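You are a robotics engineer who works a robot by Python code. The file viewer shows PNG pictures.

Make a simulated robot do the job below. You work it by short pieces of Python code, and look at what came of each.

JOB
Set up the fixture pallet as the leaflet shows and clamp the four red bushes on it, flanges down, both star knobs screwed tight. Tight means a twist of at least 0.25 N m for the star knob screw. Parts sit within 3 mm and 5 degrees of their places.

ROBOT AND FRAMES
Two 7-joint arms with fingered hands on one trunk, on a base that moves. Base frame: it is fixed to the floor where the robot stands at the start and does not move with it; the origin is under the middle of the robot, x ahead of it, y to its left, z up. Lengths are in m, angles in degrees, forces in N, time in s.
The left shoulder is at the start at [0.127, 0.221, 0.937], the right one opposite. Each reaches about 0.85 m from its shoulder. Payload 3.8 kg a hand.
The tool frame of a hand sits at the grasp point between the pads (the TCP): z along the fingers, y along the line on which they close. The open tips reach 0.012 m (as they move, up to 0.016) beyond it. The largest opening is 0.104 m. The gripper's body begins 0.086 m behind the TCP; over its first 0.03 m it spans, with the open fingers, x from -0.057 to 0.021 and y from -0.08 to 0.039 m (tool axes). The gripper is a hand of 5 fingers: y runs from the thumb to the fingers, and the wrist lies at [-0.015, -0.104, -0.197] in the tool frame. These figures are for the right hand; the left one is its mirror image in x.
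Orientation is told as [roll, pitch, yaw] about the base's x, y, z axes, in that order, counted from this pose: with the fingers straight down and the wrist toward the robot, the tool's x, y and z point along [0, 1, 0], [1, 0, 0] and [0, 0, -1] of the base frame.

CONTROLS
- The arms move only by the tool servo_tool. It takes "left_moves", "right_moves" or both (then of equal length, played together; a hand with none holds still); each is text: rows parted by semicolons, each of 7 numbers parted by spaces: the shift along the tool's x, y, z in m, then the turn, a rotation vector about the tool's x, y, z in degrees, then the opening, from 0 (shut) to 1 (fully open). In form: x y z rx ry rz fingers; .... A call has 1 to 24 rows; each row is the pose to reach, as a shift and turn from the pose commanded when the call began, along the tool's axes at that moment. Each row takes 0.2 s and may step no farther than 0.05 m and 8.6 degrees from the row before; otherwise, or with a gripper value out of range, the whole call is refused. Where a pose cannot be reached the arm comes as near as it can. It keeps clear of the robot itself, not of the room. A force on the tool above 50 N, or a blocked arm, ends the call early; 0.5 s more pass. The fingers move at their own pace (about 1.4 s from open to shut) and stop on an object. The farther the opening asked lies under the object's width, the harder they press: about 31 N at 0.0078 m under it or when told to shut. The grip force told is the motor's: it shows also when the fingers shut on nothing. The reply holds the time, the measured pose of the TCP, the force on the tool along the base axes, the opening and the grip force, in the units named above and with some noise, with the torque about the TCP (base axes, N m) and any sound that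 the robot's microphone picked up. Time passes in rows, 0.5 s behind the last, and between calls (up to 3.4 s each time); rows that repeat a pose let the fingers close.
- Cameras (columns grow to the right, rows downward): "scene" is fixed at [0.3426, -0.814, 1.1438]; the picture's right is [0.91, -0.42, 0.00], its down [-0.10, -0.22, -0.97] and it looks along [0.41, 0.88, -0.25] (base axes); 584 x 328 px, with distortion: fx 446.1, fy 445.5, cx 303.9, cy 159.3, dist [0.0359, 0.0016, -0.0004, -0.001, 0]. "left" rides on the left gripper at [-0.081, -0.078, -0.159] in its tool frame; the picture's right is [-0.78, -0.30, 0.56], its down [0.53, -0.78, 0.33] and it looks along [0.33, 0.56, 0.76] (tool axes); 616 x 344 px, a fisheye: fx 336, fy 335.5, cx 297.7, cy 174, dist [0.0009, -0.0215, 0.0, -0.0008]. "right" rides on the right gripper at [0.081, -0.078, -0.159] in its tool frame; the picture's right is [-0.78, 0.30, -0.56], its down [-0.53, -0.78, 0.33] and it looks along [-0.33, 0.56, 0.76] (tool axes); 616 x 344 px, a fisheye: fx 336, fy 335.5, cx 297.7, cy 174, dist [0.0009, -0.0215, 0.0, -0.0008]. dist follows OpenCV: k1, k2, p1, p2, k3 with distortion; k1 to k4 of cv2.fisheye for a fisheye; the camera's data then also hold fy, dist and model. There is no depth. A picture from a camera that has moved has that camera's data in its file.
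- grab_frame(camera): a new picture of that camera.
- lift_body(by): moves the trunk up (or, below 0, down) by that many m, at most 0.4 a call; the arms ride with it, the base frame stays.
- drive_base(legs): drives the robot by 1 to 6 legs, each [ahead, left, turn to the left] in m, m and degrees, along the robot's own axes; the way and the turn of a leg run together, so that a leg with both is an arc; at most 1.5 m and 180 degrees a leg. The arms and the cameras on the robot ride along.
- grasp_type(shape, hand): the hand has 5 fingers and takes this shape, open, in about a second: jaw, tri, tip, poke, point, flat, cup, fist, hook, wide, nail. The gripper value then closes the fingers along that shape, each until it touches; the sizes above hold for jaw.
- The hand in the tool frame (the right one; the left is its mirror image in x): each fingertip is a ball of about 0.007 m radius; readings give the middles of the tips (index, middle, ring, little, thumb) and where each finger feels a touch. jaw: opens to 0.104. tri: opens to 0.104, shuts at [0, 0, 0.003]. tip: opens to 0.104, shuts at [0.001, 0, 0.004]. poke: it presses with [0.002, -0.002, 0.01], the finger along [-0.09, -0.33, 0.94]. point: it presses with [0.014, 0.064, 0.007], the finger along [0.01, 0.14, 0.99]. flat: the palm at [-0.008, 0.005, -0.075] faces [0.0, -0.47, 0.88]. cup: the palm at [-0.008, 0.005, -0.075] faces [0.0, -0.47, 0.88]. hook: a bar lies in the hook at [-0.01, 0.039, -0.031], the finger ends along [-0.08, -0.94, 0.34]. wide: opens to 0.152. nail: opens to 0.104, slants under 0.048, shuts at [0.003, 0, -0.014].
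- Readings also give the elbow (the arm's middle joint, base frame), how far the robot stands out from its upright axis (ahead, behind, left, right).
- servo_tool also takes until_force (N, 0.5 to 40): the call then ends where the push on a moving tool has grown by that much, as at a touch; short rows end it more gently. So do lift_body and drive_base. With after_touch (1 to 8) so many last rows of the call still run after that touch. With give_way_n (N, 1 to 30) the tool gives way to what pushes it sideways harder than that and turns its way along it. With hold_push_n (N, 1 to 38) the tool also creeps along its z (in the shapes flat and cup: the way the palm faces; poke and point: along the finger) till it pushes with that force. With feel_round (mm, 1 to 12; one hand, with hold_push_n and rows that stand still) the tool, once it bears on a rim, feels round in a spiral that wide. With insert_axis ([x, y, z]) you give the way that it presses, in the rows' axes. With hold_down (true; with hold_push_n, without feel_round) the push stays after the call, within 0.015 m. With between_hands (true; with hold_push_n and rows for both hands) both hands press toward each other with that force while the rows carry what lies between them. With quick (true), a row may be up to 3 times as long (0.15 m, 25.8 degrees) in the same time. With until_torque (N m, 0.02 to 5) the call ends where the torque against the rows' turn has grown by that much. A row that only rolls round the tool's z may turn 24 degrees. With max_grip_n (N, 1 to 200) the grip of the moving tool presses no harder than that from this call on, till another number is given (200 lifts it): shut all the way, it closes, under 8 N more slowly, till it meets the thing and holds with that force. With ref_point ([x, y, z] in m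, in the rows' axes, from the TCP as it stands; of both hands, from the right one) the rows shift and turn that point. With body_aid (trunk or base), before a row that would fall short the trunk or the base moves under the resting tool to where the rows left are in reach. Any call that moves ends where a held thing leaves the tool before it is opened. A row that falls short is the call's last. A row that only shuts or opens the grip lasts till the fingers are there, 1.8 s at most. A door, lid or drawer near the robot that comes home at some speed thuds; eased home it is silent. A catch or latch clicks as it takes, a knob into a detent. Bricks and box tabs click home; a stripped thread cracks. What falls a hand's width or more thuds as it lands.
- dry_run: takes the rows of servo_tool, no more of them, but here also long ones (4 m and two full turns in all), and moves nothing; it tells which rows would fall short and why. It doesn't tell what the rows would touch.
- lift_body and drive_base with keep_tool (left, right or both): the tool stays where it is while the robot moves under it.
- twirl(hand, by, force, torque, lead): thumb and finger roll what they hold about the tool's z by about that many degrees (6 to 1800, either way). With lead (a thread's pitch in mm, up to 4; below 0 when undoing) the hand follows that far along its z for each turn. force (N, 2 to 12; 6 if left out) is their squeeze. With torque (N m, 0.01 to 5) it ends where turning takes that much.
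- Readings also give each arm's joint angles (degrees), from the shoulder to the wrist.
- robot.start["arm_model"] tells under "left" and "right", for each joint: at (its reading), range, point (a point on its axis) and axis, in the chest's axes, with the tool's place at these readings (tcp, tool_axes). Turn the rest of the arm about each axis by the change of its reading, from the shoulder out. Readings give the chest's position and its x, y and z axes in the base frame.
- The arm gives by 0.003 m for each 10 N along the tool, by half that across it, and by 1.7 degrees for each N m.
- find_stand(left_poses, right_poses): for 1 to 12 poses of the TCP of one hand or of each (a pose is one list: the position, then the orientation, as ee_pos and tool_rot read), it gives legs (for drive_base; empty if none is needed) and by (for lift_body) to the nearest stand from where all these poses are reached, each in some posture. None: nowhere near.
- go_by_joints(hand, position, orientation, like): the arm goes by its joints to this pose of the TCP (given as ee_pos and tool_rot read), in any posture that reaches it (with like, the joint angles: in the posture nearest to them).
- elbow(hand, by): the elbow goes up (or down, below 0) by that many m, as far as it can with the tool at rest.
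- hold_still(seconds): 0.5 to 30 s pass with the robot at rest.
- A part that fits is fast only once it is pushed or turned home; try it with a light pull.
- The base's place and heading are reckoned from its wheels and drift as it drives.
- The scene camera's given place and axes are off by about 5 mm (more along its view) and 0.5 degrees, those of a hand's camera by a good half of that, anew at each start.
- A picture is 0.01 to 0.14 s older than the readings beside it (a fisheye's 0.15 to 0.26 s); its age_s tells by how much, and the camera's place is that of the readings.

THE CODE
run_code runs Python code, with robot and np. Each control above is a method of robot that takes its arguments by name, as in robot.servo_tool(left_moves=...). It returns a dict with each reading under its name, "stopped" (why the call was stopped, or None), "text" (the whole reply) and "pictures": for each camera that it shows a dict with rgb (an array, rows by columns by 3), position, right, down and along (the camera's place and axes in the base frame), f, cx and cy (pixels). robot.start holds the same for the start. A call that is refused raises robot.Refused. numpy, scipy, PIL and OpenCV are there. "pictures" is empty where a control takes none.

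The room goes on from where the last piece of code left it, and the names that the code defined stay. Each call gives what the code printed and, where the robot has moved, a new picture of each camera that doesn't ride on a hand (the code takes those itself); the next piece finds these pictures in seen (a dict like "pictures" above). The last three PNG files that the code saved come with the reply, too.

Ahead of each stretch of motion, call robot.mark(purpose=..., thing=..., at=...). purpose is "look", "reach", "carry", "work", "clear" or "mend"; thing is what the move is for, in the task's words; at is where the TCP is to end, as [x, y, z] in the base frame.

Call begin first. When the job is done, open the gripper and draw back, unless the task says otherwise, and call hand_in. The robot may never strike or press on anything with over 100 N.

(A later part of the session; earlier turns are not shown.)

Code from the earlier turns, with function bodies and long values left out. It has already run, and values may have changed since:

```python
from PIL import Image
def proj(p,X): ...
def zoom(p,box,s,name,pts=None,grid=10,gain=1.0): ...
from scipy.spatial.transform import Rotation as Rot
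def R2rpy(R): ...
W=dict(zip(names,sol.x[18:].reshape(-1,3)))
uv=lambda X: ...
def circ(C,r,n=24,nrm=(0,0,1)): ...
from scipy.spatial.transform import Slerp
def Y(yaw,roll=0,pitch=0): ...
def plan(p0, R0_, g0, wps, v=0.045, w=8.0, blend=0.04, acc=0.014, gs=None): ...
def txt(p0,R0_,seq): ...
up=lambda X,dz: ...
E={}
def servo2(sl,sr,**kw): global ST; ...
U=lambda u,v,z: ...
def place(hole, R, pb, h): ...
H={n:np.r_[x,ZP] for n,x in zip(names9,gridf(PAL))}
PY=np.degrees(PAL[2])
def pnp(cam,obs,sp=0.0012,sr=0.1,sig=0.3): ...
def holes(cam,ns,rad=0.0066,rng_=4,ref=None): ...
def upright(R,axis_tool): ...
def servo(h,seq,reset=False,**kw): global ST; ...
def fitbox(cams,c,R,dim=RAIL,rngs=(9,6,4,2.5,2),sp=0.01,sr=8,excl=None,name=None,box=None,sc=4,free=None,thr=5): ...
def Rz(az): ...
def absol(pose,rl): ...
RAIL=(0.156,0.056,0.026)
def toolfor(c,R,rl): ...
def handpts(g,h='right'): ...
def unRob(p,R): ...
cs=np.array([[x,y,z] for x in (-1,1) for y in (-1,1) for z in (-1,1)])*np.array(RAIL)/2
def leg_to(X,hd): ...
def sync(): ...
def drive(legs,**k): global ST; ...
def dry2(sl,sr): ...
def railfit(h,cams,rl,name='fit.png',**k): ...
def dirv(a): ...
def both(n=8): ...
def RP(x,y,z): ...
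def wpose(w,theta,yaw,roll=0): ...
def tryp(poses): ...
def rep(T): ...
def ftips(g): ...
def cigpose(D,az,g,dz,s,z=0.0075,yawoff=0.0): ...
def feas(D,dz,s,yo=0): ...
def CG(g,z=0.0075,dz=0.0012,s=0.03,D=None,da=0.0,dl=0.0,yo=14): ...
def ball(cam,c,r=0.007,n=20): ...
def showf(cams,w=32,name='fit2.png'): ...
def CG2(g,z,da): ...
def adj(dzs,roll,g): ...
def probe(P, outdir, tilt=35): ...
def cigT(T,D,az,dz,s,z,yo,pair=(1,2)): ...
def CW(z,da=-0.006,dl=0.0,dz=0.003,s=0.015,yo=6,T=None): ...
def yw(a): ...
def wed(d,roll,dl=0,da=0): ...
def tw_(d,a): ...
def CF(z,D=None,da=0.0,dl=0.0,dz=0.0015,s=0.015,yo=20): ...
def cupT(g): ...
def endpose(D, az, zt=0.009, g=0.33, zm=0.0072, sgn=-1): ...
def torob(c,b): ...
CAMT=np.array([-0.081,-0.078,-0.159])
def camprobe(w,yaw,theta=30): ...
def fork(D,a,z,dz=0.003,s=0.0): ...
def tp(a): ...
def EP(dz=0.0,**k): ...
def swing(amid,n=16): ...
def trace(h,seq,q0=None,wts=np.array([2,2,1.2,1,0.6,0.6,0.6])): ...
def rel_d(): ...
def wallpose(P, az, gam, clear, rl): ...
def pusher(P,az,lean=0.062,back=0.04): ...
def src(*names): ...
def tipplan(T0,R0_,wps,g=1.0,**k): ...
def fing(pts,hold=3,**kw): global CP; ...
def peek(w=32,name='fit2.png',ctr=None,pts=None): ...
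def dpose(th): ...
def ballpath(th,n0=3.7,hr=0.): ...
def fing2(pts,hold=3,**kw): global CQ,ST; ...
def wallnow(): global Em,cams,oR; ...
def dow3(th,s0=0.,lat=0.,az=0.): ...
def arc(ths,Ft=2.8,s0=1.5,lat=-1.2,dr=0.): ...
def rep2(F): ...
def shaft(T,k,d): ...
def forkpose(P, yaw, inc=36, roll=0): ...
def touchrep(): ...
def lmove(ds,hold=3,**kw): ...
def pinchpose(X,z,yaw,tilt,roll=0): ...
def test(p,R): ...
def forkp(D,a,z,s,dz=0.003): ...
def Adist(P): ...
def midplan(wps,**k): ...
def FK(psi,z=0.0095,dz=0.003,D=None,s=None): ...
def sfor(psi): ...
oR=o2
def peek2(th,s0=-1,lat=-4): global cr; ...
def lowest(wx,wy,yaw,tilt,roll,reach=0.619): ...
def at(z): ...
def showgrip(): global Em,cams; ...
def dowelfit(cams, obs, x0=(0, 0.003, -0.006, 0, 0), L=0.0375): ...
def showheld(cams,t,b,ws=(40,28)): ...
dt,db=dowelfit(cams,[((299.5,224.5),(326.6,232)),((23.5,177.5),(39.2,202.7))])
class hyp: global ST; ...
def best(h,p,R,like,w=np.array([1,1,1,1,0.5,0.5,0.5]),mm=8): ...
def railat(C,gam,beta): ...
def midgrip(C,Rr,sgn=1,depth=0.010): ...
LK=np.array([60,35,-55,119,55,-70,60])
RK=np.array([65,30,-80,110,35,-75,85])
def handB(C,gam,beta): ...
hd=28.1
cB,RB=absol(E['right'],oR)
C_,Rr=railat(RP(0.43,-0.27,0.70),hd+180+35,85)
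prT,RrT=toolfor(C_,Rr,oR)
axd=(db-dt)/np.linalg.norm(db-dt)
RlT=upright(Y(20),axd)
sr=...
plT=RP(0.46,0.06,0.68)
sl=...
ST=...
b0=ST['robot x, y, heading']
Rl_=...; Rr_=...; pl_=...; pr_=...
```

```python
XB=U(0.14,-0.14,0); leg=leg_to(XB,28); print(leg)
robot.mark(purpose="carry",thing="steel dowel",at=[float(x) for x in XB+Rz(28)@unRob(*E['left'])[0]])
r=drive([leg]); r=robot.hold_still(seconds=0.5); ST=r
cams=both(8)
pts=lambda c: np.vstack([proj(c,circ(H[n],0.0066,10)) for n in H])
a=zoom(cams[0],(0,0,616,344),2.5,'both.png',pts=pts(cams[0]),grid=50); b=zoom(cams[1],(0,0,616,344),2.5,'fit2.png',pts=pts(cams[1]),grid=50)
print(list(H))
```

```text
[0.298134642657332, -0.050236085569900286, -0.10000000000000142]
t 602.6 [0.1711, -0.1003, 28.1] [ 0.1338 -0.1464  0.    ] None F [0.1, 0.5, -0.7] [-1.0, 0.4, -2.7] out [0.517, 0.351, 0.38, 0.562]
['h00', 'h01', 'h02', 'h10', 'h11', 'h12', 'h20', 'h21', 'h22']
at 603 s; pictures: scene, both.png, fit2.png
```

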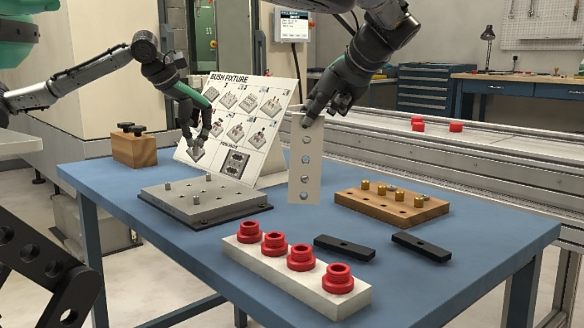

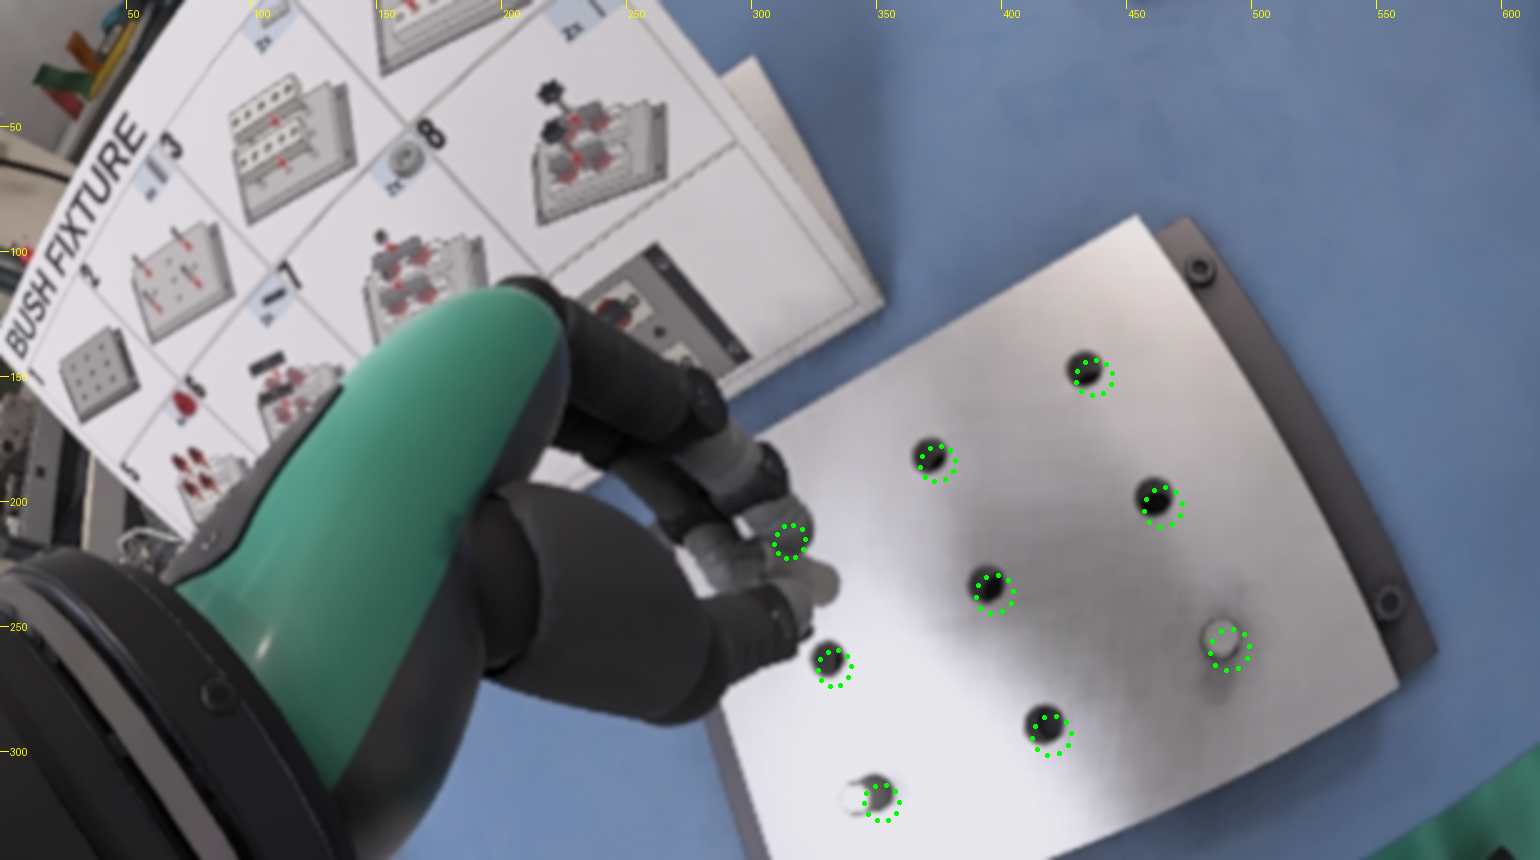

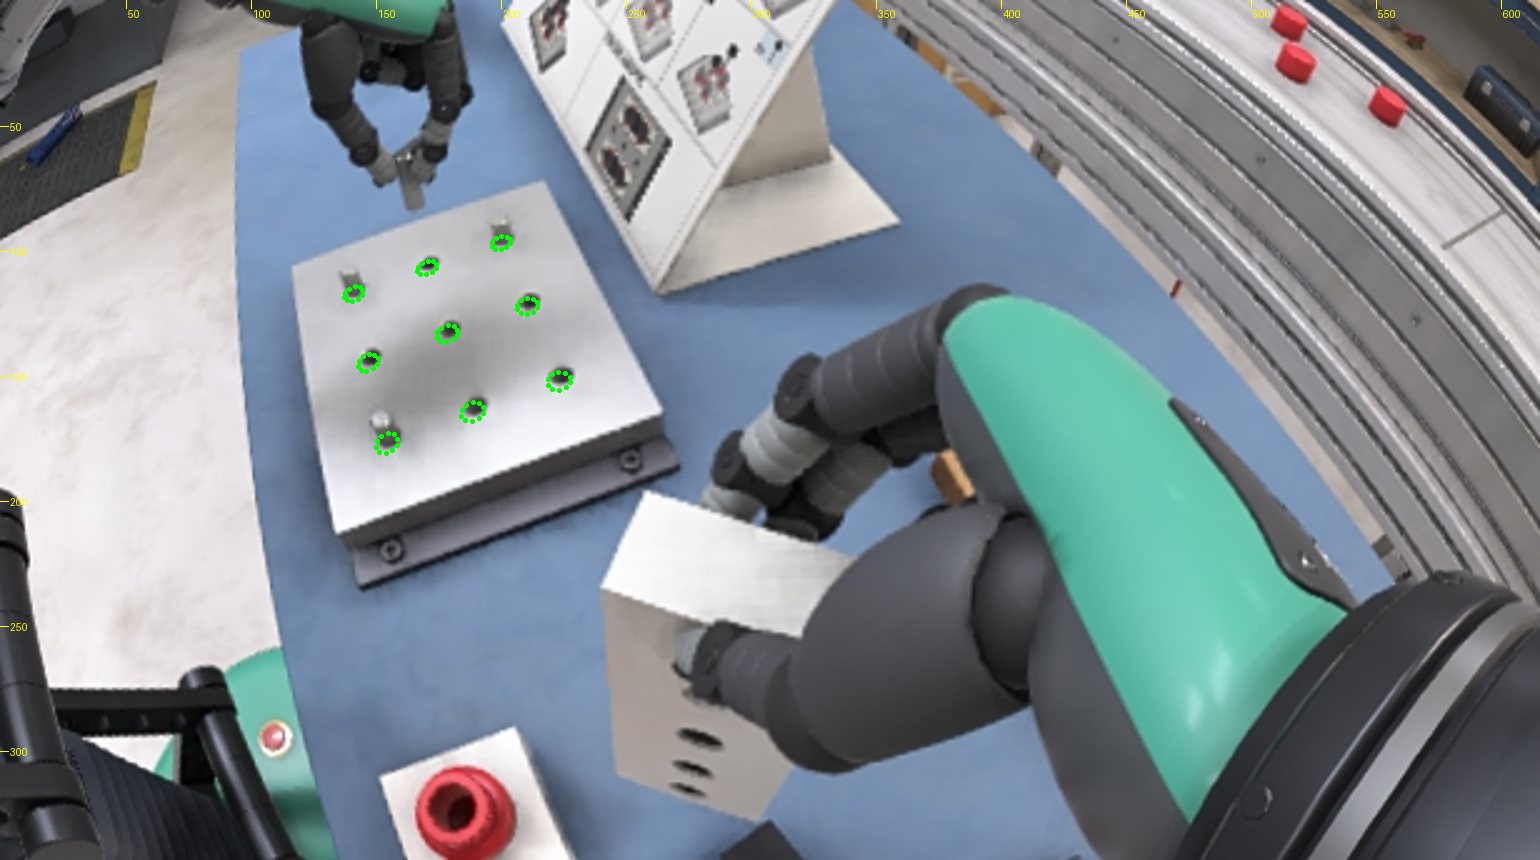

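```python
FREE=['h01','h10','h11','h12','h20','h21']
def loc(cam,ns=FREE,first=False,**k):
    if first:
        ob=holes(cam,ns,rng_=6); cam=pnp(cam,ob,sp=0.004,sr=0.3)
    ob=holes(cam,ns); return pnp(cam,ob,**k)
cl=loc(cams[0],first=True); crr=pnp(cams[1],holes(cams[1],FREE,rng_=3),sp=0.004,sr=0.3)
print('left total shift',((cl['tool'][0]-cams[0]['tool'][0])*1000).round(1))
a=zoom(cl,(275,190,350,260),11,'fit2.png',gain=1.2); b=zoom(crr,(140,45,190,95),15.4,'fit2.png',gain=1.2)
cv_=Image.new('RGB',(a.width+b.width,770)); cv_.paste(a,(0,0)); cv_.paste(b,(a.width,0)); cv_.save('fit2.png')
```

```text
h01 [4.  2.3] 6.5 0.2 40
   h10 [4.1 2.6] 6.3 0.19 40
   h11 [4.  2.6] 6.3 0.17 40
   h12 [3.8 2.6] 6.6 0.14 40
   h20 [4.1 3. ] 6.6 0.16 40
   h21 [3.9 2.7] 6.4 0.18 40
pnp: tool shift mm [-3.7 -2.4  0. ] rms px 0.07
   h01 [-0.1  0. ] 6.5 0.17 40
   h10 [ 0.  -0.1] 6.3 0.17 40
   h11 [0.1 0. ] 6.4 0.15 40
   h12 [0.1 0. ] 6.6 0.11 40
   h20 [0.  0.1] 6.5 0.16 40
   h21 [-0.  -0.1] 6.4 0.21 40
pnp: tool shift mm [-0. -0. -0.] rms px 0.07
   h01 [1.5 4.1] 6.2 0.2 40
   h10 [1.6 3.6] 6.0 0.26 40
   h11 [1.5 3.7] 6.1 0.23 40
   h12 [1.9 3.7] 5.5 0.37 40
   h20 [1.5 3.9] 6.2 0.44 40
   h21 [1.1 4.5] 6.6 0.17 40
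pnp: tool shift mm [-1.4 -3.   0. ] rms px 0.12
left total shift [-3.7 -2.5  0. ]
at 603 s; pictures: fit2.png
```

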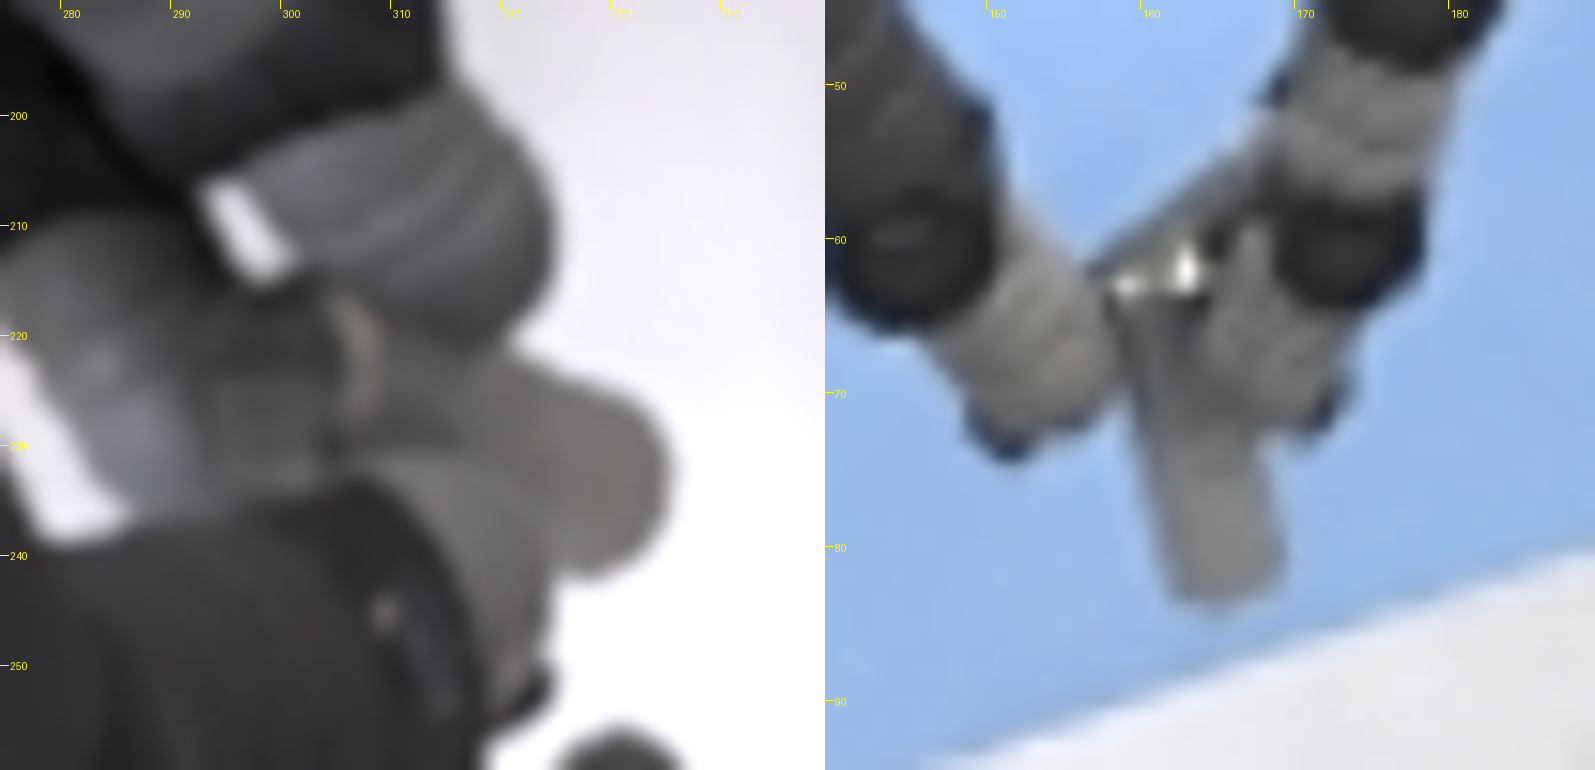

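```python
dt,db=dowelfit([cl,crr],[((299.3,224),(327,233.3)),((161,61.5),(165.3,81.3))])
def reloc(d):
    d=np.r_[d[:2],0]
    for D in (H,W):
        for k in D:
            if isinstance(D[k],np.ndarray) and D[k].shape==(3,): D[k]=D[k]+d
print({k:np.round(v,4) for k,v in W.items()})
dO=np.array([0.0028,0.0028,0]); reloc(dO)
E['left']=(cl['tool'][0]+dO,cl['tool'][1])
Rv=upright(Y(20),db-dt); print(R2rpy(Rv))
tg=place(H['h20'],Rv,db,0.012)
p,R=E['left']; seq=plan(p,R,0,[(up(tg,0.03),Rv,0),(tg,Rv,0)],v=0.035,acc=0.01,blend=0.03); seq+=[seq[-1]]
d=robot.dry_run(left_moves=txt(p,R,seq))['text'].split('\n')[0]; print(d,len(seq))
```

```text
top [ 0.   4.  -3.1] bottom [ 1.2  6.1 34.3] tilt [1.8 3.3] res [ 0.  -0.  -0.   0.1 -0.2 -0.1  0.3  0.1]
{'h00': array([0.5215, 0.0716, 0.8261]), 'h10': array([0.5712, 0.0865, 0.8262]), 'h20': array([0.6208, 0.1014, 0.8262]), 'h01': array([0.5032, 0.1328, 0.826 ]), 'h11': array([0.5528, 0.1476, 0.8261]), 'h21': array([0.6025, 0.1625, 0.8261]), 'h02': array([0.4848, 0.194 , 0.8262]), 'h12': array([0.5345, 0.2089, 0.8261]), 'h22': array([0.5843, 0.2237, 0.8261]), 'pc00': array([0.4945, 0.0138, 0.826 ]), 'pc10': array([0.6758, 0.0681, 0.826 ]), 'rA0': array([0.7439, 0.1401, 0.8244]), 'rA1': array([0.7725, 0.1489, 0.8245]), 'rA2': array([0.805 , 0.1588, 0.8245]), 'rA3': array([0.8374, 0.169 , 0.8245]), 'rA4': array([0.8661, 0.1776, 0.8244]), 'rB0': array([ 0.8965, -0.2637,  0.8244]), 'rB1': array([ 0.9256, -0.2552,  0.8245]), 'rB2': array([ 0.9589, -0.2453,  0.8244]), 'rB3': array([ 0.9908, -0.2364,  0.8244]), 'rB4': array([ 1.0266, -0.2211,  0.8239]), 'st0': array([ 0.7103, -0.2042,  0.8151]), 'st1': array([ 0.8325, -0.256 ,  0.8154]), 'd0': array([0.8511, 0.0073, 0.8399]), 'd1': array([ 0.8632, -0.041 ,  0.8399]), 'd2': array([ 0.8749, -0.0897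,  0.8399]), 'd3': array([ 0.8862, -0.1373,  0.8399]), 'b0': array([0.8997, 0.0194, 0.8411]), 'b1': array([ 0.9113, -0.0288,  0.8411]), 'b2': array([ 0.9229, -0.077 ,  0.841 ]), 'w0': array([ 0.9522, -0.0103,  0.8295]), 'w1': array([ 0.978 , -0.092 ,  0.8289]), 'u0': array([ 0.5651, -0.1377,  0.8526]), 'u1': array([ 0.5851, -0.1978,  0.8525]), 'u2': array([ 0.6045, -0.2584,  0.8526]), 'u3': array([ 0.622 , -0.3349,  0.8525]), 'tray0': array([ 0.5218, -0.1152,  0.8241]), 'tray3': array([ 0.6009, -0.3728,  0.8237]), 'wb0': array([0.8211, 0.0247, 0.8187]), 'wb1': array([ 0.8671, -0.167 ,  0.8211]), 'lf_tr': array([0.8256, 0.2232, 1.0617]), 'lf_br': array([0.6813, 0.1798, 0.8045]), 'pc11': array([0.6113, 0.2817, 0.8262])}
[-1.7948  3.2738 19.9487]
every row is in reach 8
at 603 s; pictures: scene
```

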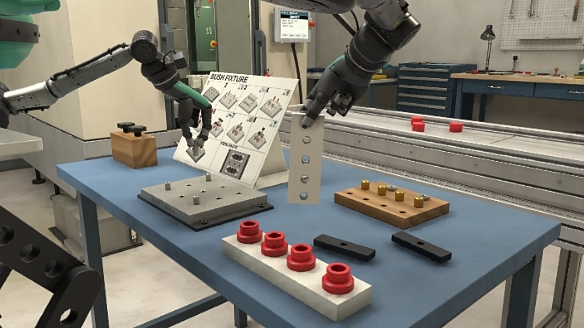

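```python
robot.mark(purpose="carry",thing="steel dowel",at=[float(x) for x in place(H['h20'],Rv,db,-0.019)])
r=servo('left',seq+[seq[-1]])
cams=both(8)
cl=loc(cams[0],['h01','h10','h11','h12','h21']); crr=pnp(cams[1],holes(cams[1],['h01','h10','h11','h12','h21','h20'],rng_=3),sp=0.002,sr=0.2)
def showins(cl,crr,hole,t,b,ws=(42,24),rad=0.006):
    p,R=cl['tool']; a=(b-t)/np.linalg.norm(b-t); cv_=Image.new('RGB',(1600,800))
    for i,c in enumerate((cl,crr)):
        u_=proj(c,p+R@(t*0.3+b*0.7))[0].astype(int); w=ws[i]
        pts=proj(c,np.vstack([circ(p+R@(t+a*0.001),rad,16,R@a),circ(p+R@(b-a*0.001),rad,16,R@a),circ(hole,0.0066,8)]))
        cv_.paste(zoom(c,(u_[0]-w,u_[1]-w,u_[0]+w,u_[1]+w),400/w,'fit2.png',gain=1.1,pts=pts),(800*i,0))
    cv_.save('fit2.png'); print('bottom - hole',((p+R@b-hole)*1000).round(1),'axis',(R@a).round(3))
showins(cl,crr,H['h20'],dt,db)
```

```text
t 605.0 left [0.6222 0.1032 0.8716] [-1.6, 3.6, 20.0] F [0.3, 0.4, 0.3] T [0.02, 0.03, 0.04] gap 0.0033 grip 6.1 q [33.5, 8.7, -50.6, 89.3, 8.0, -77.2, 44.0] stopped: None
    left_mean force: [0.14, -0.25, -0.42]
    left_touch: [[-0.0065, 0.0068, 0.0039], [0.0044, 0.006, 0.0044], -, -, [0.0004, -0.003, 0.0028]]
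    left joints allow a turn about the tool's z of: [120.0, -60.0]
    meas-aim mm [ 2.2  0.6 -1.2] deg [0.07 0.37 0.04] meas-chain [ 2.2  0.6 -1.2]
   h10 [ 1.7 -1.6] 6.6 0.16 40
   h11 [ 1.6 -1.8] 6.7 0.19 40
pnp: tool shift mm [-1.6  1.3  0.7] rms px 0.06
   h01 [-0.5  0.8] 6.3 0.23 40
   h10 [-0.3  0.3] 6.4 0.32 40
   h11 [-0.7  1.1] 6.6 0.24 40
   h12 [-0.1 -0.1] 5.8 0.29 40
   h21 [-0.   0.7] 6.0 0.33 35
   h20 [-0.5  0.1] 6.2 0.29 40
pnp: tool shift mm [ 0.4 -0.2 -0.2] rms px 0.16
bottom - hole [-0.7  0.3 11.6] axis [-0.005  0.001 -1.   ]
at 605 s; pictures: scene, fit2.png
```

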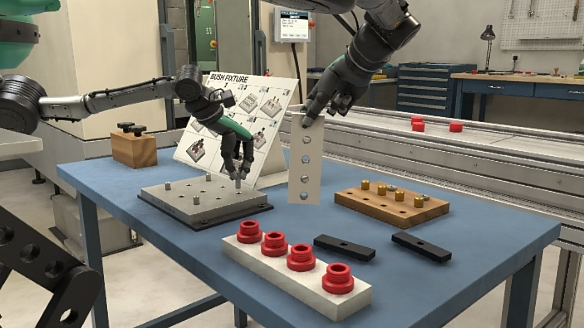

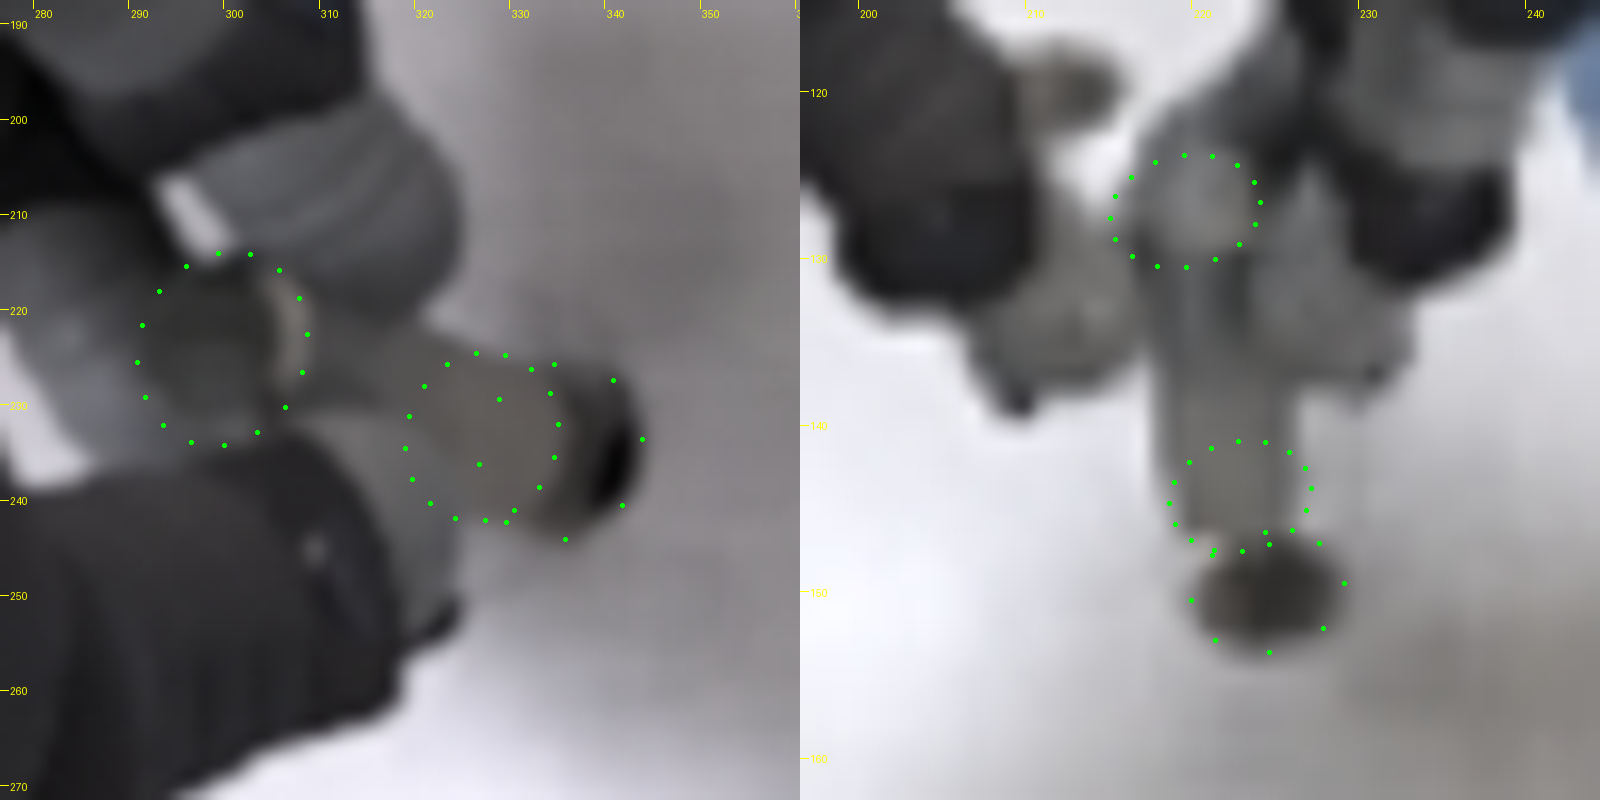

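```python
dt,db=dowelfit([cl,crr],[((299.4,223.8),(327.3,234.0)),((220.2,127.2),(222.3,144.0))])
def insert2(h,cam,hole,ptop,pbot,Rn,depth,f=7,hs=(0.008,0.005,0.003,0.001,-0.001),step=0.004,g=0,**kw):
    Rv=upright(Rn,pbot-ptop); print('rpy',R2rpy(Rv)); E[h]=cam['tool']; off=cam['tool'][0]-cam['rawtool'][0] if 'rawtool' in cam else 0
    sl_=Slerp([0,1],Rot.from_matrix([E[h][1],Rv]))
    hh=list(hs)+list(-np.arange(-hs[-1]+step,depth+0.0049,step))
    seq=[(place(hole,sl_(min(1,(i+1)/2)).as_matrix(),pbot,z),sl_(min(1,(i+1)/2)).as_matrix(),g) for i,z in enumerate(hh)]
    r=servo(h,seq,reset=True,until_force=f,**kw)
    dep=(hole[2]-(E[h][0]+E[h][1]@pbot)[2]); print('depth mm',dep*1000); return dep
robot.mark(purpose="work",thing="steel dowel",at=[float(x) for x in place(H['h20'],Rv,db,-0.019)])
dep=insert2('left',cl,H['h20'],dt,db,Y(20),0.019,f=5)
print(ST['left_fingertips'])
cams=both(4); showins(cams[0],cams[1],H['h20'],dt,db)
```

```text
top [ 0.1  4.3 -2.7] bottom [ 1.4  5.7 34.7] tilt [2.  2.3] res [ 0.  -0.1 -0.1  0.1 -0.3 -0.1  0.2  0.3]
rpy [-1.9714  2.2613 19.9611]
t 607.5 left [0.6217 0.1034 0.8409] [-2.1, 1.9, 20.1] F [0.5, 0.8, 1.2] T [-0.01, 0.0, -0.01] gap 0.003 grip 4.5 q [31.2, 9.0, -51.6, 86.3, 5.2, -70.9, 45.4] stopped: None
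    left_touch: [[-0.0051, 0.0078, 0.0062], [0.0049, 0.0068, 0.0063], -, -, [0.0004, -0.0025, 0.0031]]
    left joints allow a turn about the tool's z of: [110.0, -60.0]
    meas-aim mm [1.9 1.  0.9] deg [ 0.   -0.38  0.14] meas-chain [1.3 1.2 0.5]
depth mm 20.1174633295359
[[-0.0079, 0.0109, 0.0046], [0.0084, 0.0082, 0.0041], [0.0257, -0.0051, -0.0642], [0.0372, -0.0059, -0.0695], [-0.0005, -0.0088, 0.0032]]
bottom - hole [  2.    0.5 -20.6] axis [ 0.009 -0.    -1.   ]
at 608 s; pictures: scene, fit2.png
```

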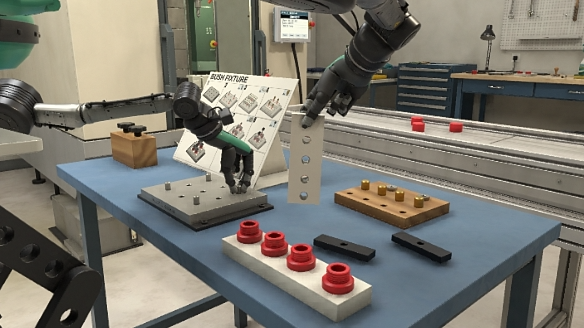

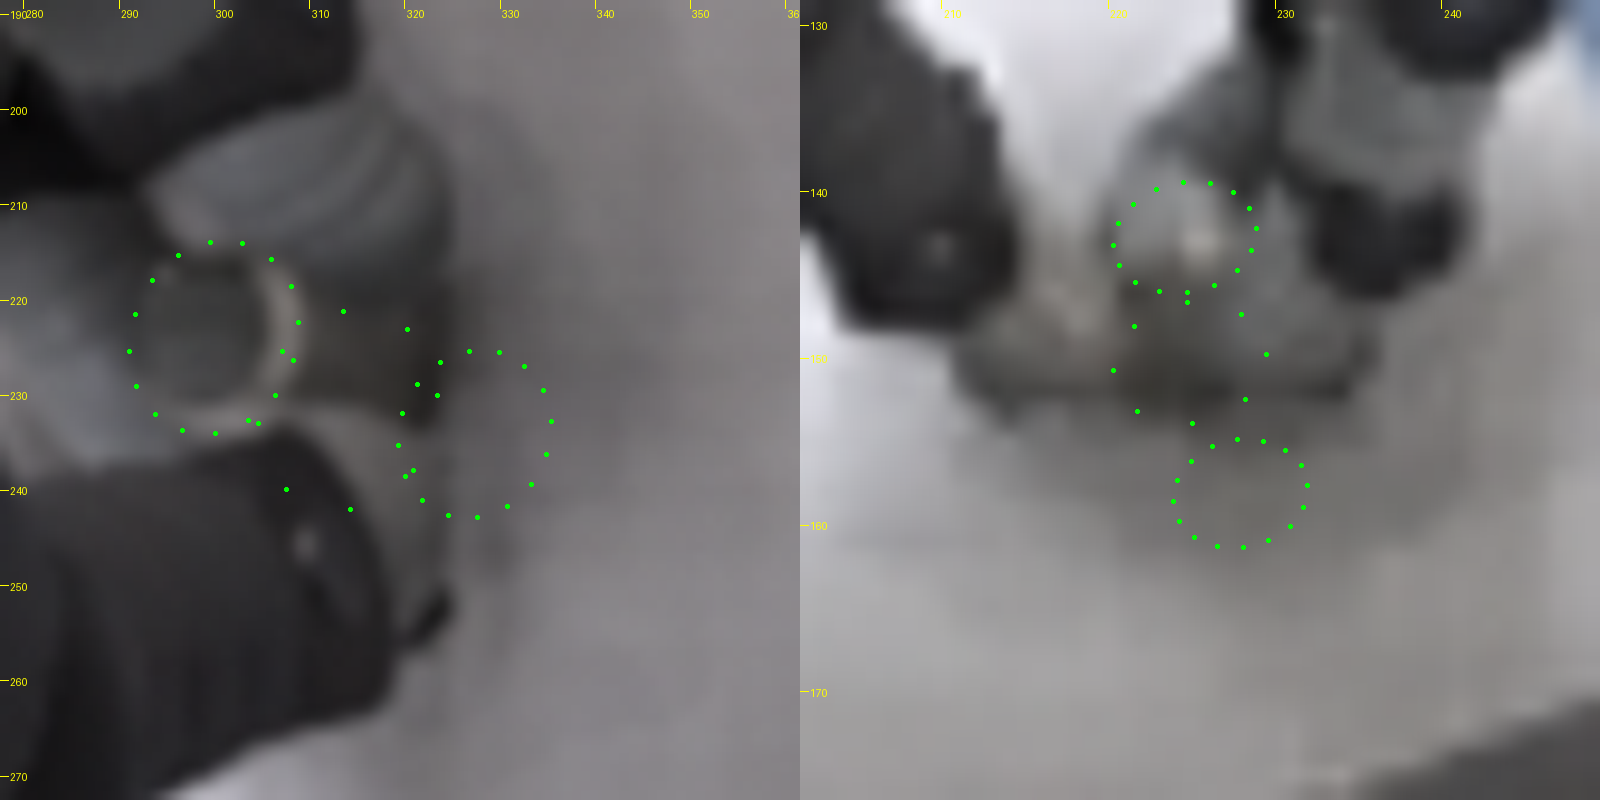

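```python
p,R=E['left']
robot.mark(purpose="clear",thing="steel dowel",at=[float(x) for x in up(p,0.06)])
CH=U(0.60,-0.05,0.96); (plg,Rlg),(prh,Rrh),(C_,Rr_)=handB(CH,155,52)
plg,Rlg=midgrip(C_,Rr_,depth=0.008); plp=plg+Rr_[:,2]*0.05
pre=[(up(p,0.001),R,0.2),(up(p,0.001),R,0.2),(up(p,0.005),R,0.25),(up(p,0.015),R,0.3)]
sl=pre+plan(pre[-1][0],R,0.3,[(up(p,0.07),R,0.5),(plp+np.r_[dirv(107)*0.03,0],Rlg,0.74),(plp,Rlg,0.74)],v=0.04,acc=0.014,blend=0.04)
pr_,Rr0=E['right']
sr=[(pr_,Rr0,0)]*8+plan(pr_,Rr0,0,[(prh,Rrh,0)],v=0.035,w=7,acc=0.01)
print(len(sl),len(sr))
n=max(len(sl),len(sr)); sl+= [sl[-1]]*(n-len(sl)); sr+=[sr[-1]]*(n-len(sr))
def lhand(p,R,g): return p+handpts(g,'left')@R.T
for (ql,ml),(qr,mr),a,b in zip(trace('left',sl),trace('right',sr),sl,sr):
    cB,RB=absol(b[:2],oR); P=np.vstack([lhand(*a),a[0]+a[1]@CAMT]); d=np.linalg.norm(np.maximum(np.abs((P-cB)@RB)-np.array(RAIL)/2,0),axis=1)
    print(ql.round(0),round(ml),'|',qr.round(0),round(mr),'hand-rail %.3f cam-rail %.3f'%(d[:-1].min()-0.008,d[-1]-0.03),'rail low %.3f'%(cB+cs@RB.T)[:,2].min(),'left low %.3f'%P[:,2].min())
dry2(sl,sr)
```

```text
17 24
[ 31.   9. -51.  86.   5. -71.  45.] 32 | [ 56.  76. -62.  96. 124. -59. -20.] 40 hand-rail 0.205 cam-rail 0.106 rail low 0.877 left low 0.837
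[ 31.   9. -51.  86.   5. -71.  45.] 32 | [ 56.  76. -62.  96. 124. -59. -20.] 40 hand-rail 0.205 cam-rail 0.106 rail low 0.877 left low 0.837
[ 31.   9. -51.  87.   6. -71.  45.] 32 | [ 56.  76. -62.  96. 124. -59. -20.] 40 hand-rail 0.205 cam-rail 0.106 rail low 0.877 left low 0.840
[ 32.   9. -50.  88.   6. -73.  44.] 32 | [ 56.  76. -62.  96. 124. -59. -20.] 40 hand-rail 0.204 cam-rail 0.105 rail low 0.877 left low 0.850
[ 32.   9. -50.  90.   6. -75.  44.] 32 | [ 56.  76. -62.  96. 124. -59. -20.] 40 hand-rail 0.203 cam-rail 0.105 rail low 0.877 left low 0.863
[ 32.   8. -48.  93.   6. -79.  42.] 31 | [ 56.  76. -62.  96. 124. -59. -20.] 40 hand-rail 0.203 cam-rail 0.109 rail low 0.877 left low 0.889
[ 31.  10. -46.  98.   7. -80.  45.] 33 | [ 56.  76. -62.  96. 124. -59. -20.] 40 hand-rail 0.209 cam-rail 0.128 rail low 0.877 left low 0.910
[ 28.  13. -45. 103.   7. -79.  52.] 36 | [ 56.  76. -62.  96. 124. -59. -20.] 40 hand-rail 0.214 cam-rail 0.150 rail low 0.877 left low 0.921
[ 25.  17. -43. 108.   6. -77.  58.] 36 | [ 55.  75. -61.  97. 123. -57. -17.] 41 hand-rail 0.215 cam-rail 0.170 rail low 0.876 left low 0.930
[ 22.  19. -41. 113.   5. -75.  64.] 31 | [ 56.  76. -63.  99. 121. -55. -12.] 43 hand-rail 0.211 cam-rail 0.186 rail low 0.876 left low 0.939
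[ 19.  23. -40. 117.   4. -72.  71.] 27 | [ 56.  75. -64. 102. 117. -51.  -2.] 42 hand-rail 0.202 cam-rail 0.198 rail low 0.875 left low 0.948
[ 15.  25. -38. 121.   2. -70.  79.] 23 | [ 57.  75. -65. 105. 111. -48.  10.] 39 hand-rail 0.190 cam-rail 0.208 rail low 0.874 left low 0.957
[ 12.  28. -37. 124.  -0. -67.  87.] 20 | [ 59.  74. -66. 107. 104. -45.  24.] 37 hand-rail 0.179 cam-rail 0.215 rail low 0.874 left low 0.966
[  9.  30. -35. 127.  -3. -65.  95.] 17 | [ 58.  72. -66. 110.  95. -44.  38.] 34 hand-rail 0.169 cam-rail 0.224 rail low 0.874 left low 0.974
[  5.  31. -34. 130.  -7. -63. 103.] 14 | [ 58.  70. -66. 112.  86. -45.  53.] 32 hand-rail 0.155 cam-rail 0.231 rail low 0.875 left low 0.981
[  6.  30. -36. 130. -11. -64. 108.] 14 | [ 59.  68. -67. 113.  78. -47.  68.] 31 hand-rail 0.124 cam-rail 0.220 rail low 0.876 left low 0.984
[  7.  29. -39. 130. -13. -66. 109.] 14 | [ 60.  65. -68. 114.  71. -50.  81.] 30 hand-rail 0.094 cam-rail 0.205 rail low 0.877 left low 0.984
[  7.  29. -39. 130. -13. -66. 109.] 14 | [ 61.  62. -69. 115.  65. -54.  93.] 29 hand-rail 0.078 cam-rail 0.199 rail low 0.879 left low 0.984
[  7.  29. -39. 130. -13. -66. 109.] 14 | [ 63.  58. -70. 115.  61. -58. 104.] 29 hand-rail 0.065 cam-rail 0.196 rail low 0.881 left low 0.984
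[  7.  29. -39. 130. -13. -66. 109.] 14 | [ 64.  53. -71. 114.  57. -63. 114.] 30 hand-rail 0.058 cam-rail 0.194 rail low 0.883 left low 0.984
[  7.  29. -39. 130. -13. -66. 109.] 14 | [ 65.  49. -72. 113.  55. -68. 124.] 31 hand-rail 0.052 cam-rail 0.190 rail low 0.886 left low 0.984
[  7.  29. -39. 130. -13. -66. 109.] 14 | [ 66.  45. -73. 111.  54. -72. 131.] 33 hand-rail 0.043 cam-rail 0.183 rail low 0.888 left low 0.984
[  7.  29. -39. 130. -13. -66. 109.] 14 | [ 67.  42. -73. 110.  53. -75. 135.] 34 hand-rail 0.037 cam-rail 0.179 rail low 0.890 left low 0.984
[  7.  29. -39. 130. -13. -66. 109.] 14 | [ 67.  40. -73. 109.  53. -76. 138.] 34 hand-rail 0.034 cam-rail 0.177 rail low 0.891 left low 0.984
every row is in reach
at 608 s; pictures: scene
```

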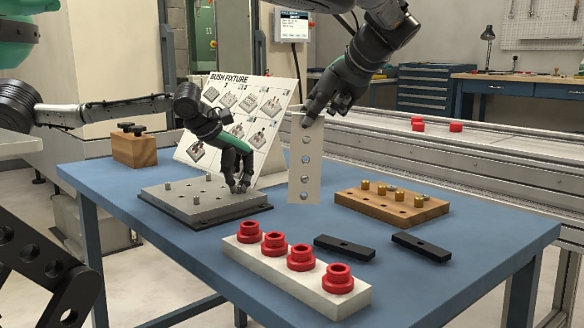

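```python
robot.mark(purpose="reach",thing="white rail",at=[float(x) for x in plp])
r=servo2(sl,sr); r=robot.hold_still(seconds=0.5); ST=r
cams=both(8); o2=railfit('right',cams,oR)
cB,RB=absol(cams[1]['tool'],o2); print('rail in left tool',((cams[0]['tool'][1].T@(cB-cams[0]['tool'][0]))*1000).round(1),(cams[0]['tool'][1].T@RB).round(3))
Image.fromarray(np.hstack([cams[0]['rgb'],cams[1]['rgb']]).astype(np.uint8)).resize((1848,516)).save('both.png')
```

```text
t 612.8 left [0.5487 0.1487 0.9936] [-51.7, 0.2, 64.6] F [0.7, 0.7, -0.4] T [-0.01, 0.04, -0.04] gap 0.0761 grip 0.0 q [-2.8, 15.9, -29.5, 130.1, -14.1, -62.8, 92.3] stopped: None
    left joints allow a turn about the tool's z of: [340.0, -40.0]
    right joints allow a turn about the tool's z of: [70.0, -360.0]
t 612.8 right [0.6279 0.1118 1.0099] [33.3, 33.6, -23.7] F [0.5, 0.0, -2.5] T [-0.05, -0.1, 0.0] gap 0.0136 grip 27.7 q [66.9, 40.6, -72.9, 109.1, 53.2, -76.2, 137.3] stopped: None
    right_touch: [[0.0097, 0.0109, 0.0034], [-0.0081, 0.0108, 0.0074], -, -, [-0.0015, -0.0158, 0.0026]]
    left joints allow a turn about the tool's z of: [340.0, -40.0]
    right joints allow a turn about the tool's z of: [70.0, -360.0]
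fitbox: shift [ 2.  -2.2 -0.2] turn [ 2.7 -3.2  0.7] n 116 inl 78
right in hand [-36.2  -6.1  53.5] (np.float64(-30.14), np.float64(-2.69)) normal [-0.003 -0.998 -0.056] | robot: bottom [451.5  42.9 896.9] axis [-0.321  0.496 -0.807] yaw -49.5
rail in left tool [-0.4  0.9 57. ] [[ 0.999  0.038  0.039]
 [ 0.04  -0.998 -0.057]
 [ 0.037  0.058 -0.998]]
at 613 s; pictures: scene, fit.png, both.png
```

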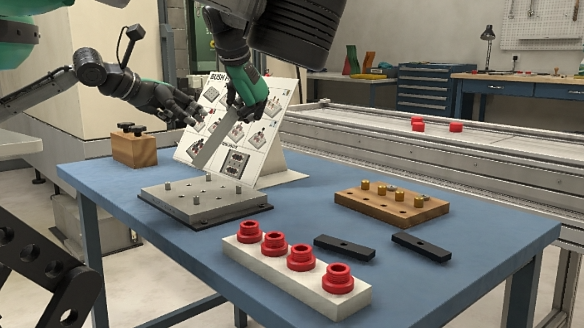

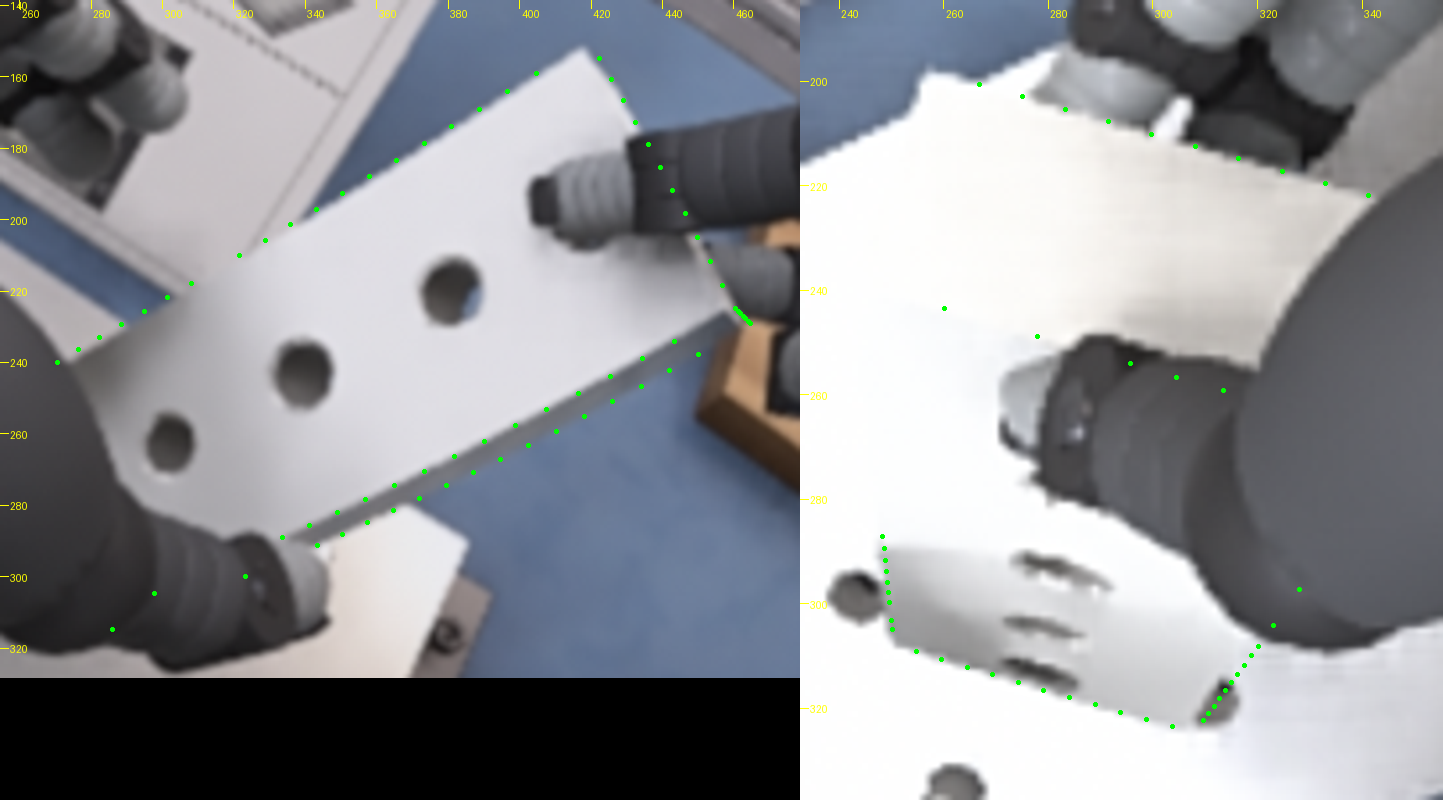

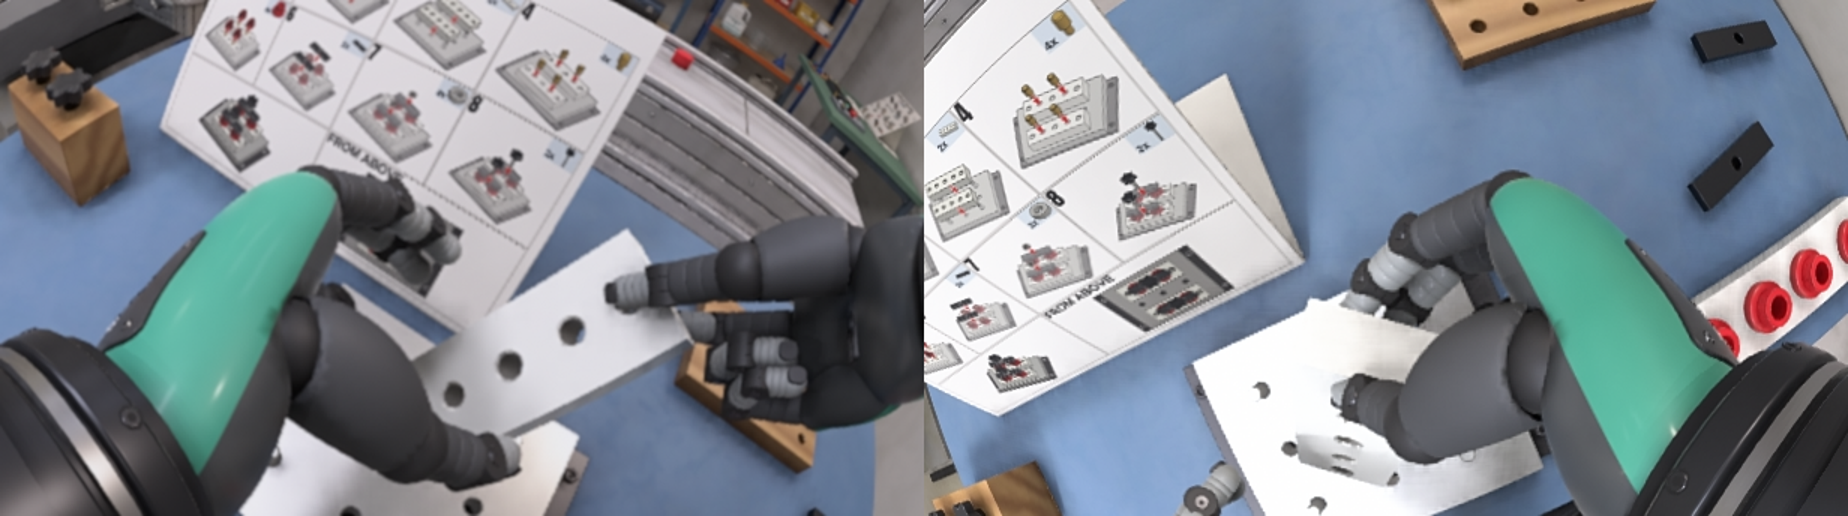

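```python
oR=o2
cB,RB=fitbox([cams[0]],cB,RB,dim=RAIL,sp=0.002,sr=2,rngs=(4,2.5,2))
E['left']=cams[0]['tool']
plg,Rlg=midgrip(cB,RB,depth=0.008)
p,R=E['left']; seq=plan(p,R,0.74,[(plg+RB[:,2]*0.02,Rlg,0.74),(plg,Rlg,0.74)],v=0.02,acc=0.007,blend=0.01)+[(plg,Rlg,0.0),(plg,Rlg,0.0),(plg,Rlg,0.0)]
d=robot.dry_run(left_moves=txt(p,R,seq))['text'].split('\n')[0]; print(d)
if 'every row' in d:
    robot.mark(purpose="reach",thing="white rail",at=[float(x) for x in plg])
    r=servo('left',seq,max_grip_n=26); print(r['left_fingertips'],r['right_force'],r['right_gripper_force'])
    cams=both(4); Image.fromarray(np.hstack([cams[0]['rgb'],cams[1]['rgb']]).astype(np.uint8)).resize((1848,516)).save('both.png')
```

```text
fitbox: shift [ 2.3 -0.5 -2. ] turn [-0.3 -0.1  0.2] n 70 inl 62
every row is in reach
t 616.6 left [0.5882 0.1297 0.9594] [-54.1, -3.5, 66.2] F [0.2, 0.0, -0.5] T [0.03, -0.01, -0.01] gap 0.0453 grip 26.2 q [0.8, 12.9, -36.0, 117.8, -26.5, -54.5, 102.6] stopped: None
    left_mean force: [0.28, 0.3, 0.08]
    left_touch: [[-0.0078, 0.0269, 0.0038], [0.0098, 0.0275, 0.0042], -, -, [0.0002, -0.0292, 0.0037]]
    left joints allow a turn about the tool's z of: [330.0, -40.0]
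    meas-aim mm [ 0.3  0.9 -1.3] deg [ 0.14 -0.02 -0.01] meas-chain [-32.3  29.7 174. ]
[[-0.0075, 0.031, 0.0037], [0.0086, 0.0301, 0.0038], [0.0246, -0.0075, -0.0596], [0.0359, -0.0085, -0.0667], [0.0, -0.033, 0.0025]] [-0.2, 0.3, -2.5] 27.8
at 617 s; pictures: scene, both.png
```

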